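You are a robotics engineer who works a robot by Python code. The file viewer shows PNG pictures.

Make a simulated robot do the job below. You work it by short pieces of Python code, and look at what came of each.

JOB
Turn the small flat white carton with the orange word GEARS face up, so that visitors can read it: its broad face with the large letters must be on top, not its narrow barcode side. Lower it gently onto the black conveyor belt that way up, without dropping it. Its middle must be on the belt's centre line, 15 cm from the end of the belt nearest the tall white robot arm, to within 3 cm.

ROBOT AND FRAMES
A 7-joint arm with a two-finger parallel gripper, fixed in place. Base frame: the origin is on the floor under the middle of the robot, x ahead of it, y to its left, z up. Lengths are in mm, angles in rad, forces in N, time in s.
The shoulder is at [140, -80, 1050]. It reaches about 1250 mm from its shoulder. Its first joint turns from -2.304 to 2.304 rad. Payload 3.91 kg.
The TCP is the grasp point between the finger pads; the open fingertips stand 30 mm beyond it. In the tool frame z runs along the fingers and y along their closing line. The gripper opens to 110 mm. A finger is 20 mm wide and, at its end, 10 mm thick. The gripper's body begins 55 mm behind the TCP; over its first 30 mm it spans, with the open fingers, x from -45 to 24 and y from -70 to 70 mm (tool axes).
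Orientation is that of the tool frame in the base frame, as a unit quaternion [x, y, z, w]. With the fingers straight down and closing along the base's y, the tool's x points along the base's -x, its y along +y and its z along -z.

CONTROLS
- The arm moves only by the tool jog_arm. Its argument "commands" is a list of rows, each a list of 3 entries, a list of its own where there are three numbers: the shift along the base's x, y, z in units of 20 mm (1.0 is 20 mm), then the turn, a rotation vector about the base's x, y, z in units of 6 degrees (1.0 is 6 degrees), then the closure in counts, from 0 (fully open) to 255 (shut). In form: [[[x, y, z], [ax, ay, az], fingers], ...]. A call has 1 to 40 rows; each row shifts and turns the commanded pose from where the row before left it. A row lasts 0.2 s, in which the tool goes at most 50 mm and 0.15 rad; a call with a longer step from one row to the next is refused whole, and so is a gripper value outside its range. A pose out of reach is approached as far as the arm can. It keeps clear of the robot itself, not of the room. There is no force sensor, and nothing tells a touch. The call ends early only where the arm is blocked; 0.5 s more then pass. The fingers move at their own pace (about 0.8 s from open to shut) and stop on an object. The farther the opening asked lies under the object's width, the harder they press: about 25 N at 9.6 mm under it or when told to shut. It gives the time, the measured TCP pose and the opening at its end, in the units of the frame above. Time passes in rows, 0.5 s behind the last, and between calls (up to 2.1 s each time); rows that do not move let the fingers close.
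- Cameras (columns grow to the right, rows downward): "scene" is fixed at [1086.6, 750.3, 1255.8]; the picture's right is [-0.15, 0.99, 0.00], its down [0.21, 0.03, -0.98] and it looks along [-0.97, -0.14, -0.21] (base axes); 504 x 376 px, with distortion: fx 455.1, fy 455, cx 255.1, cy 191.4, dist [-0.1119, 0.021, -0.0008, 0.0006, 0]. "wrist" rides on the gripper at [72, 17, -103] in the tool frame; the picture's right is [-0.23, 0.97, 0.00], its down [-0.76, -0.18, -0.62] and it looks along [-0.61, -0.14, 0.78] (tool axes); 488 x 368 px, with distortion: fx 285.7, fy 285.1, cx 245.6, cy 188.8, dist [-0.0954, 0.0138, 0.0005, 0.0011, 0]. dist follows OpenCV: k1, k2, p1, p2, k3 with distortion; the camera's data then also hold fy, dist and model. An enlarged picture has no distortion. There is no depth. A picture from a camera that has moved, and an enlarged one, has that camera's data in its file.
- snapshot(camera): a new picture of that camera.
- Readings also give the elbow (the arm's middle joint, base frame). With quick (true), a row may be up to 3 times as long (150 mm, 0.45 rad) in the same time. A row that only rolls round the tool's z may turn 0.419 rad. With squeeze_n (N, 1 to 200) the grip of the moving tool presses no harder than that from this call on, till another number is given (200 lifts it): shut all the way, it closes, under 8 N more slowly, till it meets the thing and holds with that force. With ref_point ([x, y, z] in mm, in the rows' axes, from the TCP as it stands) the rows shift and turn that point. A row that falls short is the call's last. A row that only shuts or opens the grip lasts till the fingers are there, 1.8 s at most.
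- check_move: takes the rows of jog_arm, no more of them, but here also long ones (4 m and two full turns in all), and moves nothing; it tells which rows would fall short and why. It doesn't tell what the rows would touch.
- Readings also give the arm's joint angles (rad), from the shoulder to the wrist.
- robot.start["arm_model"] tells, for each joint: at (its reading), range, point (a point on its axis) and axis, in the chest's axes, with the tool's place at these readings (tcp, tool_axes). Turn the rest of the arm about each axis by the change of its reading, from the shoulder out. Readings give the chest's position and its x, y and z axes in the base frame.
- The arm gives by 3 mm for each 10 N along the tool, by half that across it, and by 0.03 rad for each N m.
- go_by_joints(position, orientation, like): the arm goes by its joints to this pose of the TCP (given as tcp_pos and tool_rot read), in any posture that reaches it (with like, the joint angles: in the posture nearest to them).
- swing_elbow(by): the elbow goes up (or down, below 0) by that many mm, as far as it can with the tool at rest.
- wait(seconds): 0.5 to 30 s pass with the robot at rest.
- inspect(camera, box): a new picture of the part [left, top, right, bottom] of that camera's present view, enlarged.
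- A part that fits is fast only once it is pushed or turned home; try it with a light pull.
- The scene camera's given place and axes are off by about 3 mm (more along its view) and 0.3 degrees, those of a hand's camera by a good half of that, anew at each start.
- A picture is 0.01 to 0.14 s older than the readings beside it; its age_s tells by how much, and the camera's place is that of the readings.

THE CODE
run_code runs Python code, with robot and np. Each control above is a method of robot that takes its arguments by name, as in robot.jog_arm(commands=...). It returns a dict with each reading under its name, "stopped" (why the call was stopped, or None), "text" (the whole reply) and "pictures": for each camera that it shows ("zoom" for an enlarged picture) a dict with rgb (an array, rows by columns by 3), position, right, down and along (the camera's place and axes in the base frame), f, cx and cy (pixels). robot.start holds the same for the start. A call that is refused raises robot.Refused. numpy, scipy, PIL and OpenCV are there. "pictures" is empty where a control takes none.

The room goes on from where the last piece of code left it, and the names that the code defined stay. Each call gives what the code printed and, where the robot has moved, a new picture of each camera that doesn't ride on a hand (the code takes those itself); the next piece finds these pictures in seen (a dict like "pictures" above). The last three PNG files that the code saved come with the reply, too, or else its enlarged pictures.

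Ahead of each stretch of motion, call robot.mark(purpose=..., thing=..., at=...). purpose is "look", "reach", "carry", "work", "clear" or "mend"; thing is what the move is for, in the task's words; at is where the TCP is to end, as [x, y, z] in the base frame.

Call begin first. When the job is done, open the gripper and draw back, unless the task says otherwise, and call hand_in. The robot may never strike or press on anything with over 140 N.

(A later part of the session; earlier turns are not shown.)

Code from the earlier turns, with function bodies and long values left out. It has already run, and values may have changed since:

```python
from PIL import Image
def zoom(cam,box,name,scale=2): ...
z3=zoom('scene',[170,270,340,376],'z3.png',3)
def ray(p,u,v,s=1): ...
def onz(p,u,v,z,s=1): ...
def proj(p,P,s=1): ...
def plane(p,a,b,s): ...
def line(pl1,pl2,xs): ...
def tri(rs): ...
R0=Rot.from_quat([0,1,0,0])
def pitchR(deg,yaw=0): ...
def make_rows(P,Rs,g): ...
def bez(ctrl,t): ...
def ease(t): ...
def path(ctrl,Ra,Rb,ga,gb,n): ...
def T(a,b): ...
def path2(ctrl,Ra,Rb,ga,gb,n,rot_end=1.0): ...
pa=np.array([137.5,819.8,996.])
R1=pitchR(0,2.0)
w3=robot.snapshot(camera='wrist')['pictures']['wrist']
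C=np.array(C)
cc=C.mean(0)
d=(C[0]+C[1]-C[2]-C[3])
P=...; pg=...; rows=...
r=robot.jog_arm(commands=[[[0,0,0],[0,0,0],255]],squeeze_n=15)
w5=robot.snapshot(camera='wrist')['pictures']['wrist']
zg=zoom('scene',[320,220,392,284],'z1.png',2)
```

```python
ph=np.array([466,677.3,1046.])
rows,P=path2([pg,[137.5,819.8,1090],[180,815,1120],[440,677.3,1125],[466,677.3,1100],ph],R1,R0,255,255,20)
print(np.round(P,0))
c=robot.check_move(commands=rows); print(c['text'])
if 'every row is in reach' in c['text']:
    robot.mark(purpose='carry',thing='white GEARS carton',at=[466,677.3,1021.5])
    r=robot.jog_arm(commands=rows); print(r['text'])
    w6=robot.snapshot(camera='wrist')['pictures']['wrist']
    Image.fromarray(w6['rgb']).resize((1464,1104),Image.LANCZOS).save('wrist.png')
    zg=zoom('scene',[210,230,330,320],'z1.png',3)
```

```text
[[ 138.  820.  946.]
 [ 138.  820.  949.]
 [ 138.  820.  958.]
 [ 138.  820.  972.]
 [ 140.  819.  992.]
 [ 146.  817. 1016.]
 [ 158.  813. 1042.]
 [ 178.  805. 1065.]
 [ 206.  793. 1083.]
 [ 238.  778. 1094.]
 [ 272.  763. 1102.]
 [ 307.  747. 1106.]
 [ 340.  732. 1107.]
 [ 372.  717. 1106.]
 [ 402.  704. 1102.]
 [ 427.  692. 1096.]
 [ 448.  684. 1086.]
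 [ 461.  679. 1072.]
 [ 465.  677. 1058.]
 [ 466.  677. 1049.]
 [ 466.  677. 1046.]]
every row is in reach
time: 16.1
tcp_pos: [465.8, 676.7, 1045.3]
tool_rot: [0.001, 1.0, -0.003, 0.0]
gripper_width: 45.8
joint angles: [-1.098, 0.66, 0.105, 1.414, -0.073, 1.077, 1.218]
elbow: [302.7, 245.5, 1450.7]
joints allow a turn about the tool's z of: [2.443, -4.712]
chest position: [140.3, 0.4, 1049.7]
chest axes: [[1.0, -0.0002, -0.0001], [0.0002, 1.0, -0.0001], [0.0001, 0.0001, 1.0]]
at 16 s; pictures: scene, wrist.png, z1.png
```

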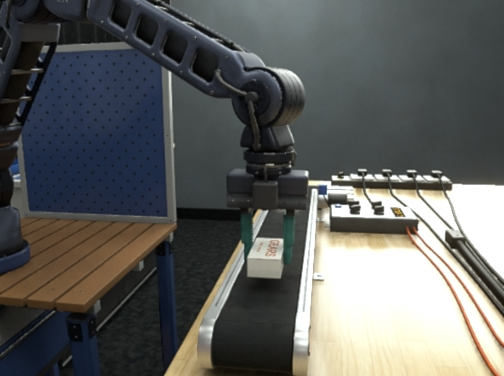

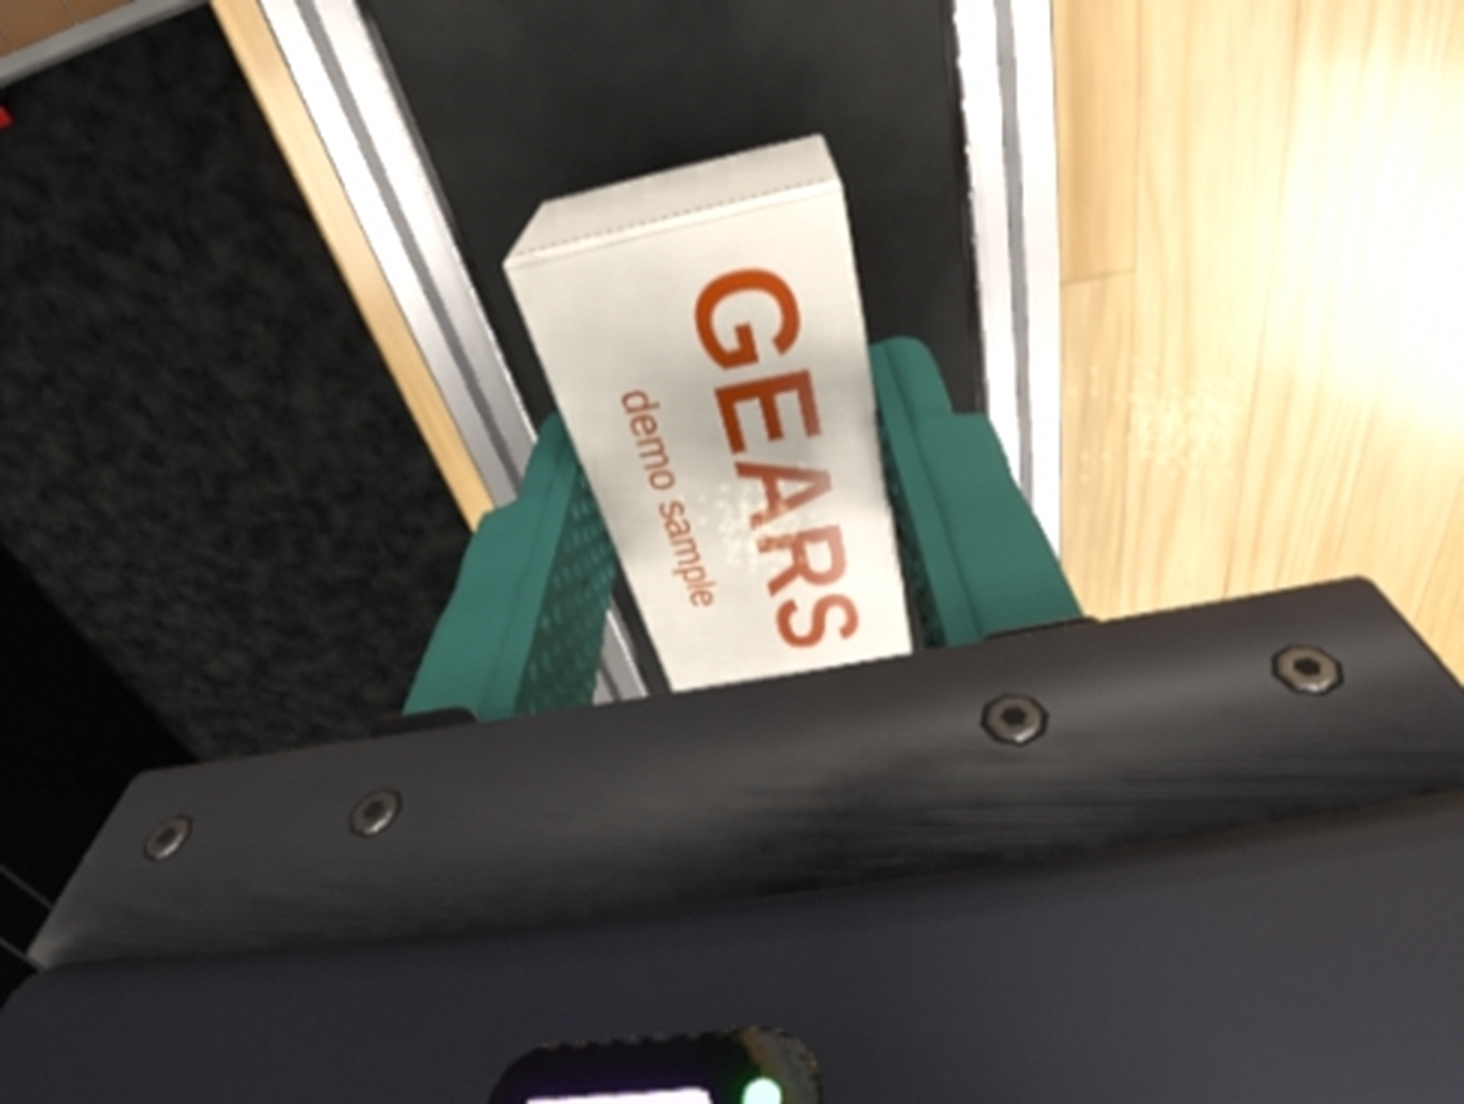

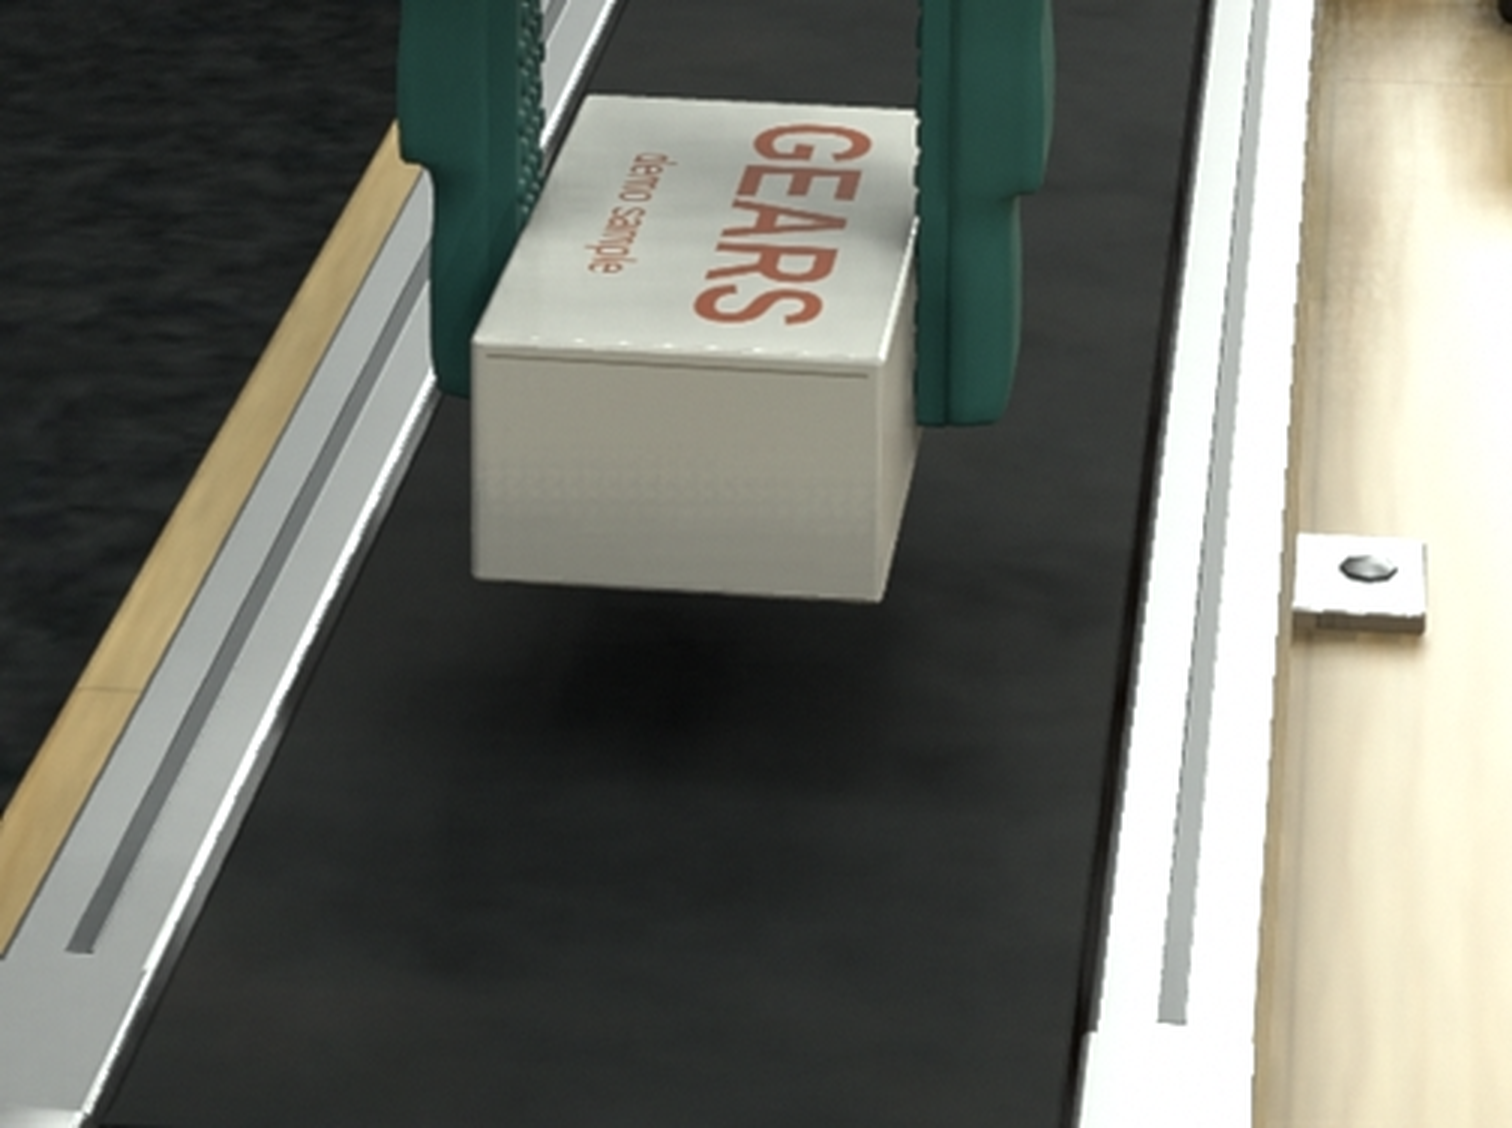

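```python
xf=465.8+43.7
for q in [(474,578),(882,602),(473,340),(882,362)]:
    o,d=ray(zg,*q,3); print(np.round(o+d*(xf-o[0])/d[0],1))
print(T(ray(zg,586,96,3),ray(w6,503,264,3)))
for q in [(430,530),(1095,575),(300,513),(418,518)]:
    o,d=ray(z3,*q,3); print('seam',np.round(o+d*(589.7-o[0])/d[0],1))
print(line(plane(w6,(327,70),(478,410),3),plane(zg,(410,290),(80,950),3),[420,480]))
pp=np.array([466,677.6,1018.5])
zs=[1046,1042,1035,1029,1025,1022.5,1020.5,1019.2,1018.5]
P=[np.array([466,677.3+0.3*i/8,z]) for i,z in enumerate(zs)]
rows=make_rows(P,[R0]*len(P),[255]*len(P))
r=robot.jog_arm(commands=rows); print(r['text'])
w7=robot.snapshot(camera='wrist')['pictures']['wrist']
Image.fromarray(w7['rgb']).resize((1464,1104),Image.LANCZOS).save('wrist.png')
zp=zoom('scene',[210,230,330,320],'z1.png',3)
```

```text
[ 509.5  654.5 1009.2]
[ 509.5  700.  1009.2]
[ 509.5  654.5 1037.2]
[ 509.5  699.6 1037.1]
(array([ 422.9,  654.7, 1037.3]), np.float64(0.17))
seam [589.7 630.6 983.2]
seam [589.7 723.8 983.8]
seam [589.7 611.9 984.4]
seam [589.7 628.9 984.9]
[[420.  602.  947.4]
 [480.  587.2 916.1]]
time: 17.9
tcp_pos: [464.6, 676.7, 1021.6]
tool_rot: [0.001, 1.0, 0.0, 0.0]
gripper_width: 45.8
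joint angles: [-1.1, 0.675, 0.103, 1.435, -0.075, 1.035, 1.22]
elbow: [303.5, 255.8, 1446.1]
joints allow a turn about the tool's z of: [2.443, -4.887]
chest position: [140.3, 0.3, 1049.7]
chest axes: [[1.0, -0.0002, 0.0], [0.0002, 1.0, 0.0001], [0.0, -0.0001, 1.0]]
at 18 s; pictures: scene, wrist.png, z1.png
```

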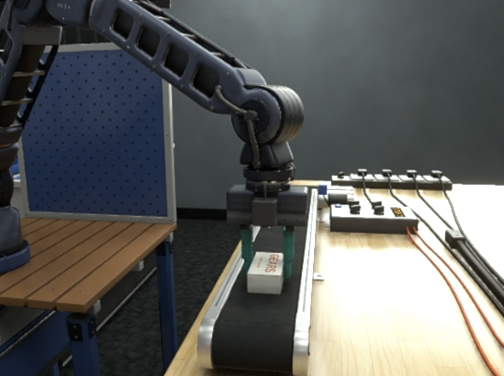

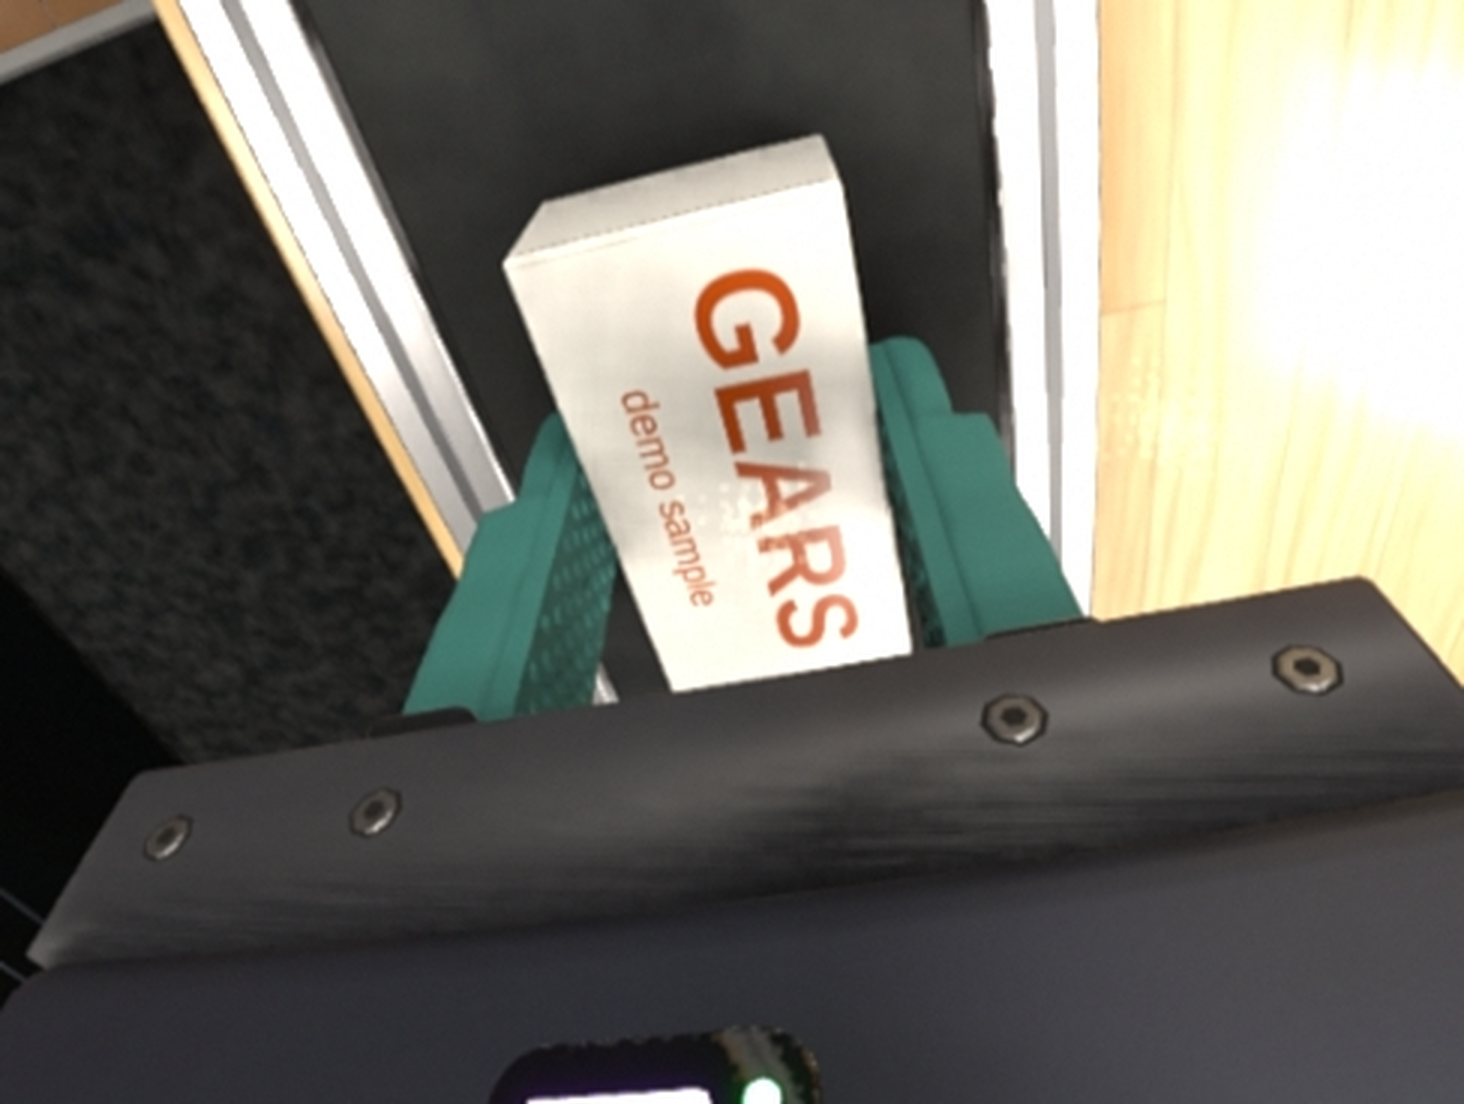

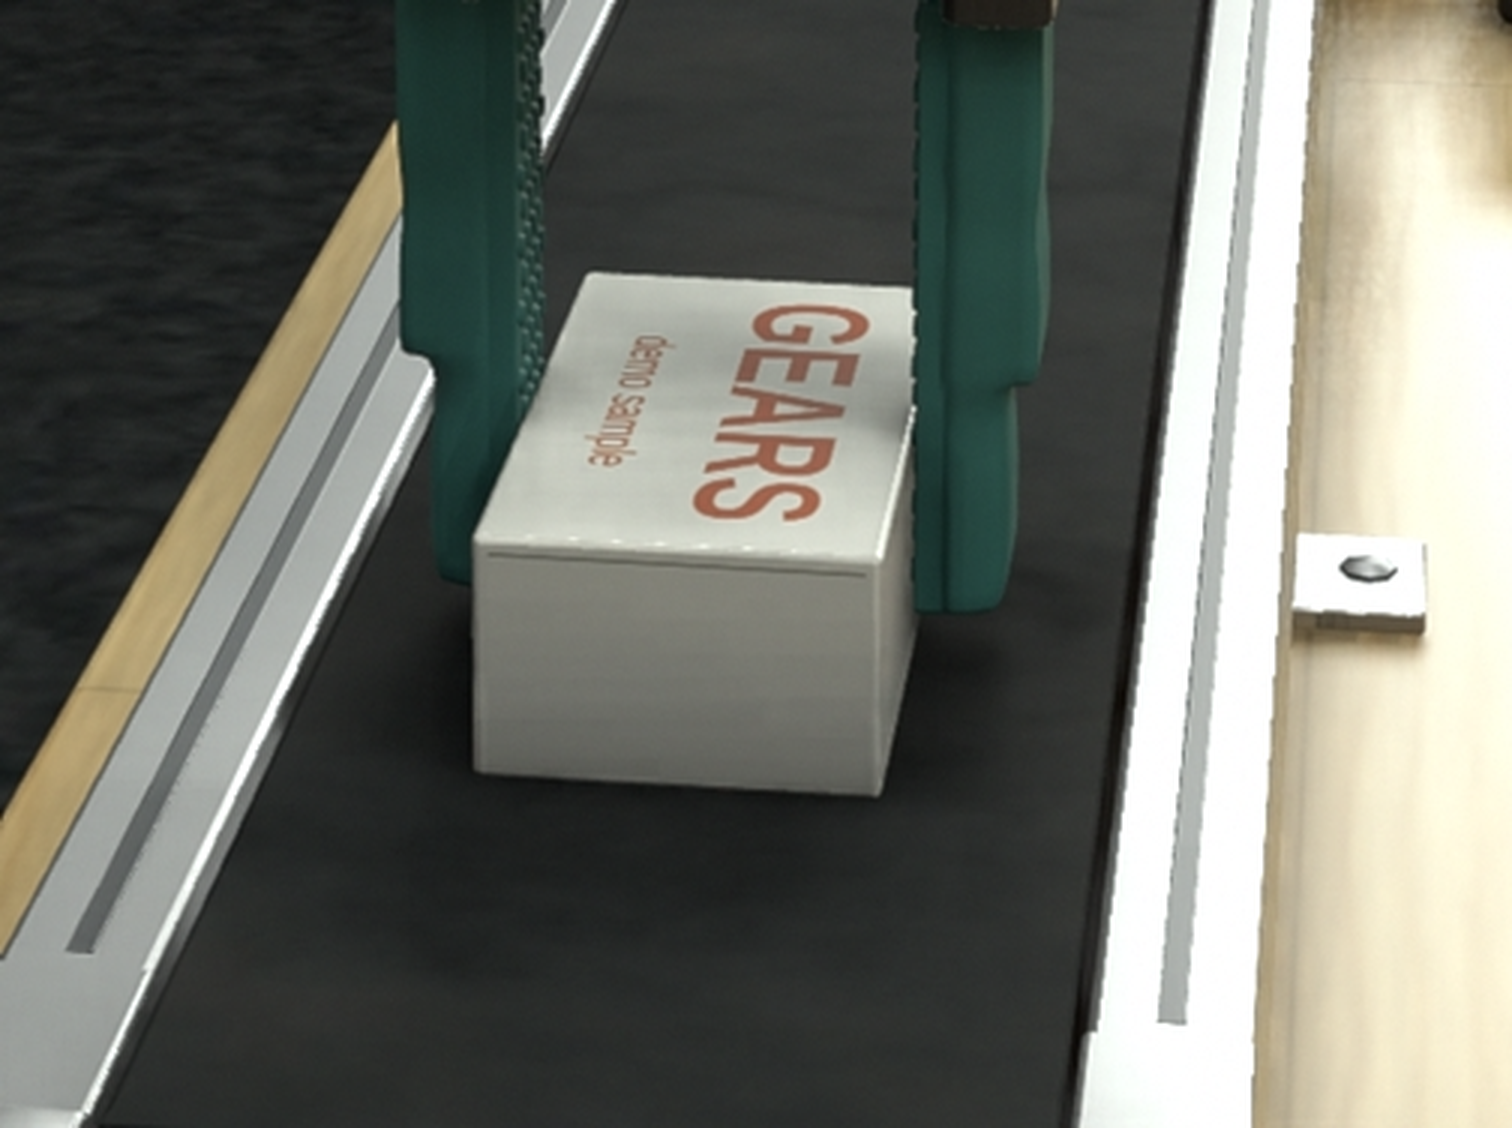

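```python
pe=np.array([466,677.6,1160.])
robot.mark(purpose='clear',thing='white GEARS carton',at=list(map(float,pe)))
rows,P=path2([pp,pe],R0,R0,60,0,8)
r=robot.jog_arm(commands=[[[0,0,0],[0,0,0],60]]+rows); print(r['text'])
w8=robot.snapshot(camera='wrist')['pictures']['wrist']
Image.fromarray(w8['rgb']).resize((1464,1104),Image.LANCZOS).save('wrist.png')
zp=zoom('scene',[190,240,350,376],'z1.png',3)
```

```text
time: 20.9
tcp_pos: [463.5, 676.7, 1159.1]
tool_rot: [0.001, 1.0, 0.0, 0.001]
gripper_width: 109.4
joint angles: [-1.098, 0.586, 0.11, 1.302, -0.065, 1.255, 1.211]
elbow: [288.1, 222.1, 1477.0]
joints allow a turn about the tool's z of: [2.269, -4.712]
chest position: [140.3, 0.4, 1049.7]
chest axes: [[1.0, -0.0002, 0.0], [0.0002, 1.0, 0.0], [0.0, 0.0, 1.0]]
at 21 s; pictures: scene, wrist.png, z1.png
```

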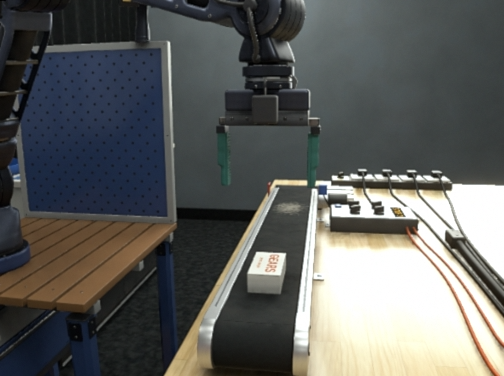

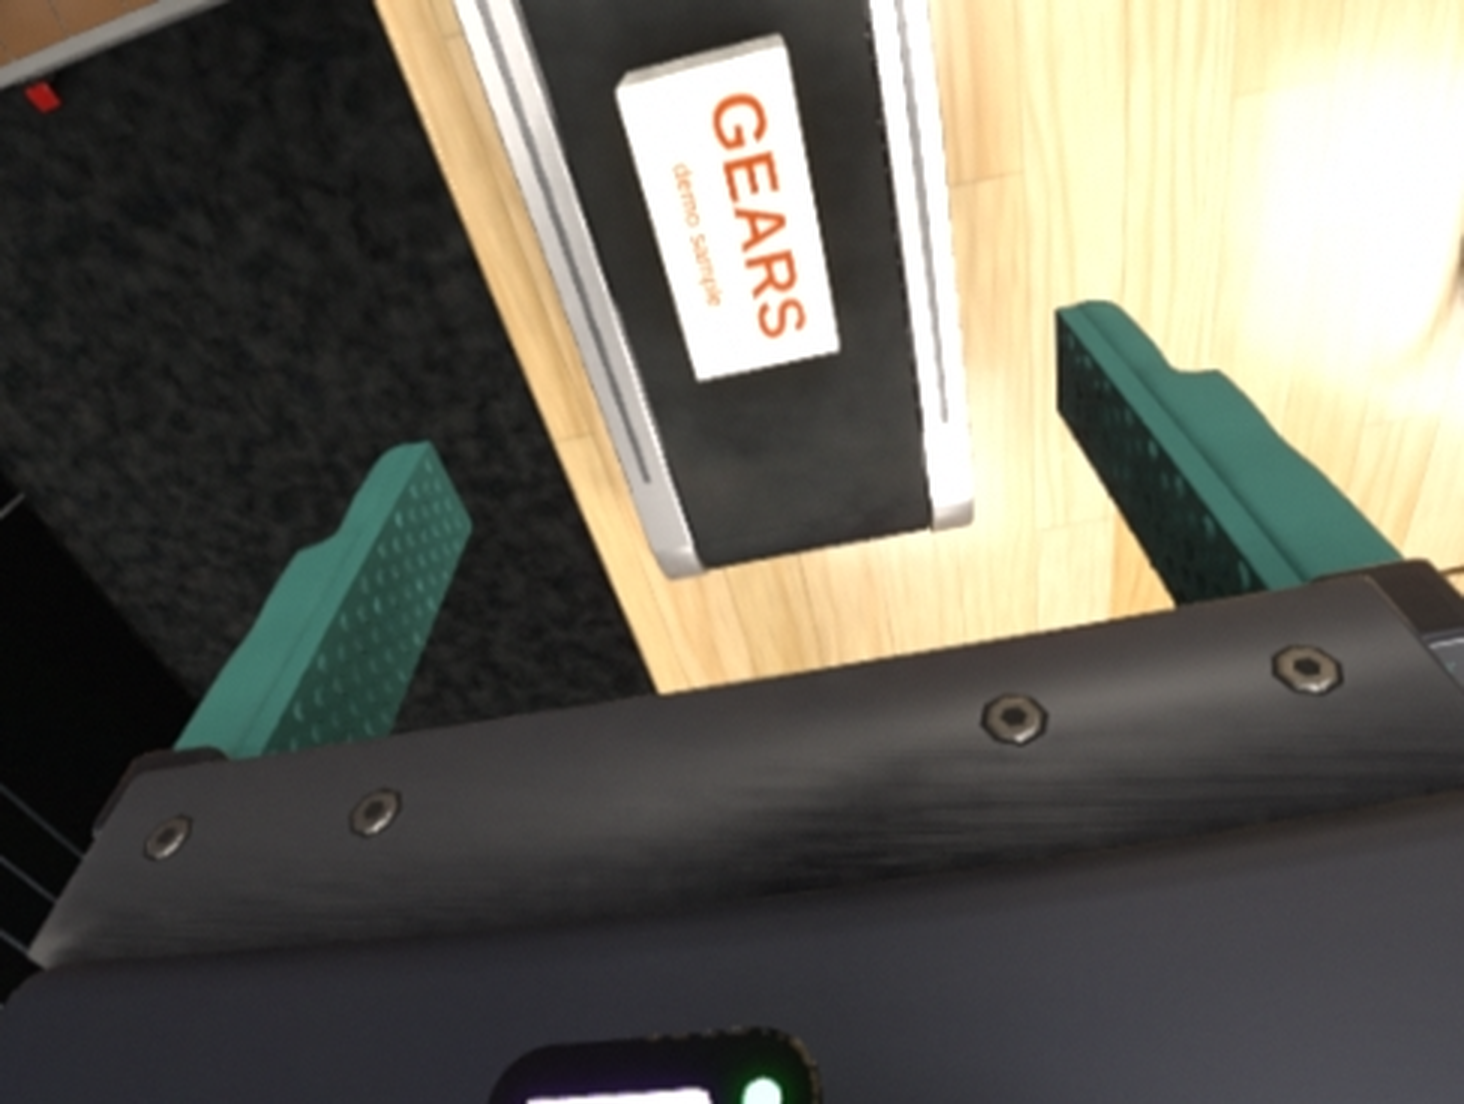

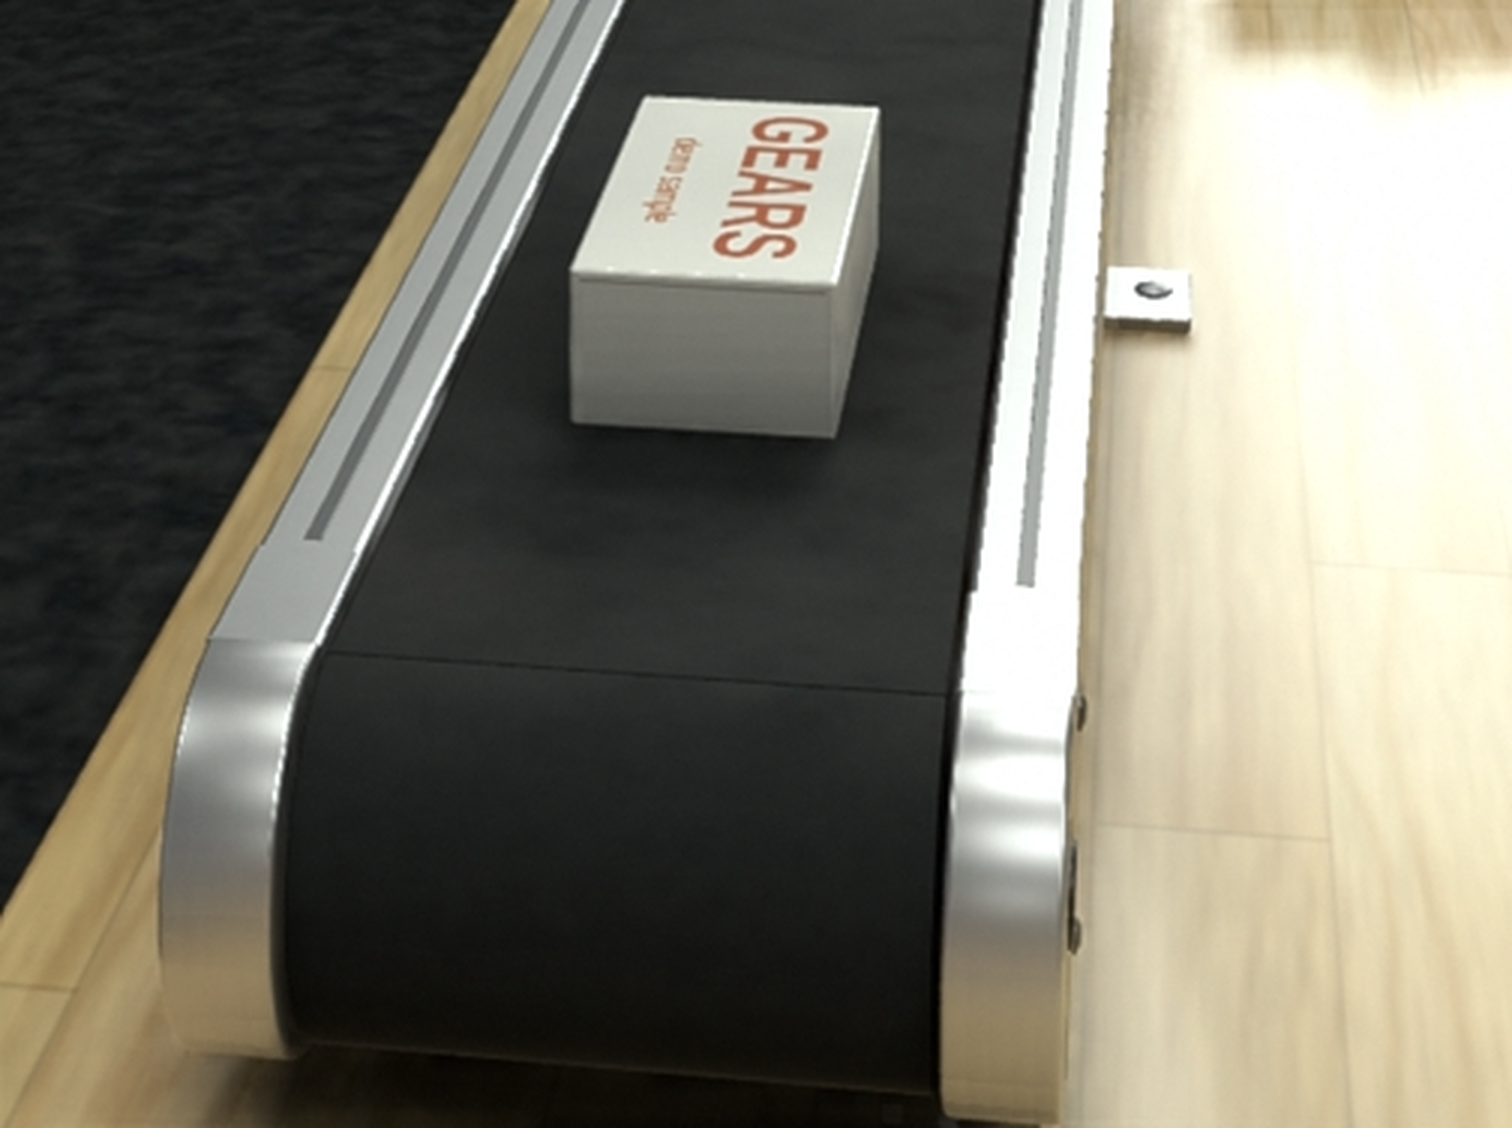

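```python
C=[]
for a,b in [((570,270),(698,381)),((836,284),(840,350)),((879,107),(787,47)),((645,97),(615,89))]:
    t=T(ray(zp,*a,3),ray(w8,*b,3)); print(t); C.append(t[0])
cc=np.mean(C,0)
sl=T(ray(zp,313,540,3),ray(w8,647,483,3))[0]; sr=T(ray(zp,1025,586,3),ray(w8,945,422,3))[0]
print(cc,sl,sr,'from end',620.5-cc[0],'off centre',cc[1]-(sl[1]+sr[1])/2)
```

```text
(array([ 510.1,  654.1, 1014.2]), np.float64(0.29))
(array([ 509.9,  699.6, 1014.3]), np.float64(0.19))
(array([ 423.4,  700.1, 1014.6]), np.float64(0.0))
(array([ 422.7,  654.5, 1014. ]), np.float64(0.25))
[ 466.525  677.075 1014.275] [559.8 620.2 986.7] [559.4 733.6 986.7] from end 153.97499999999997 off centre 0.17499999999995453
at 21 s; pictures: none, as the robot has not moved
```

Request:
hand_in()

```text
Handed in.
```

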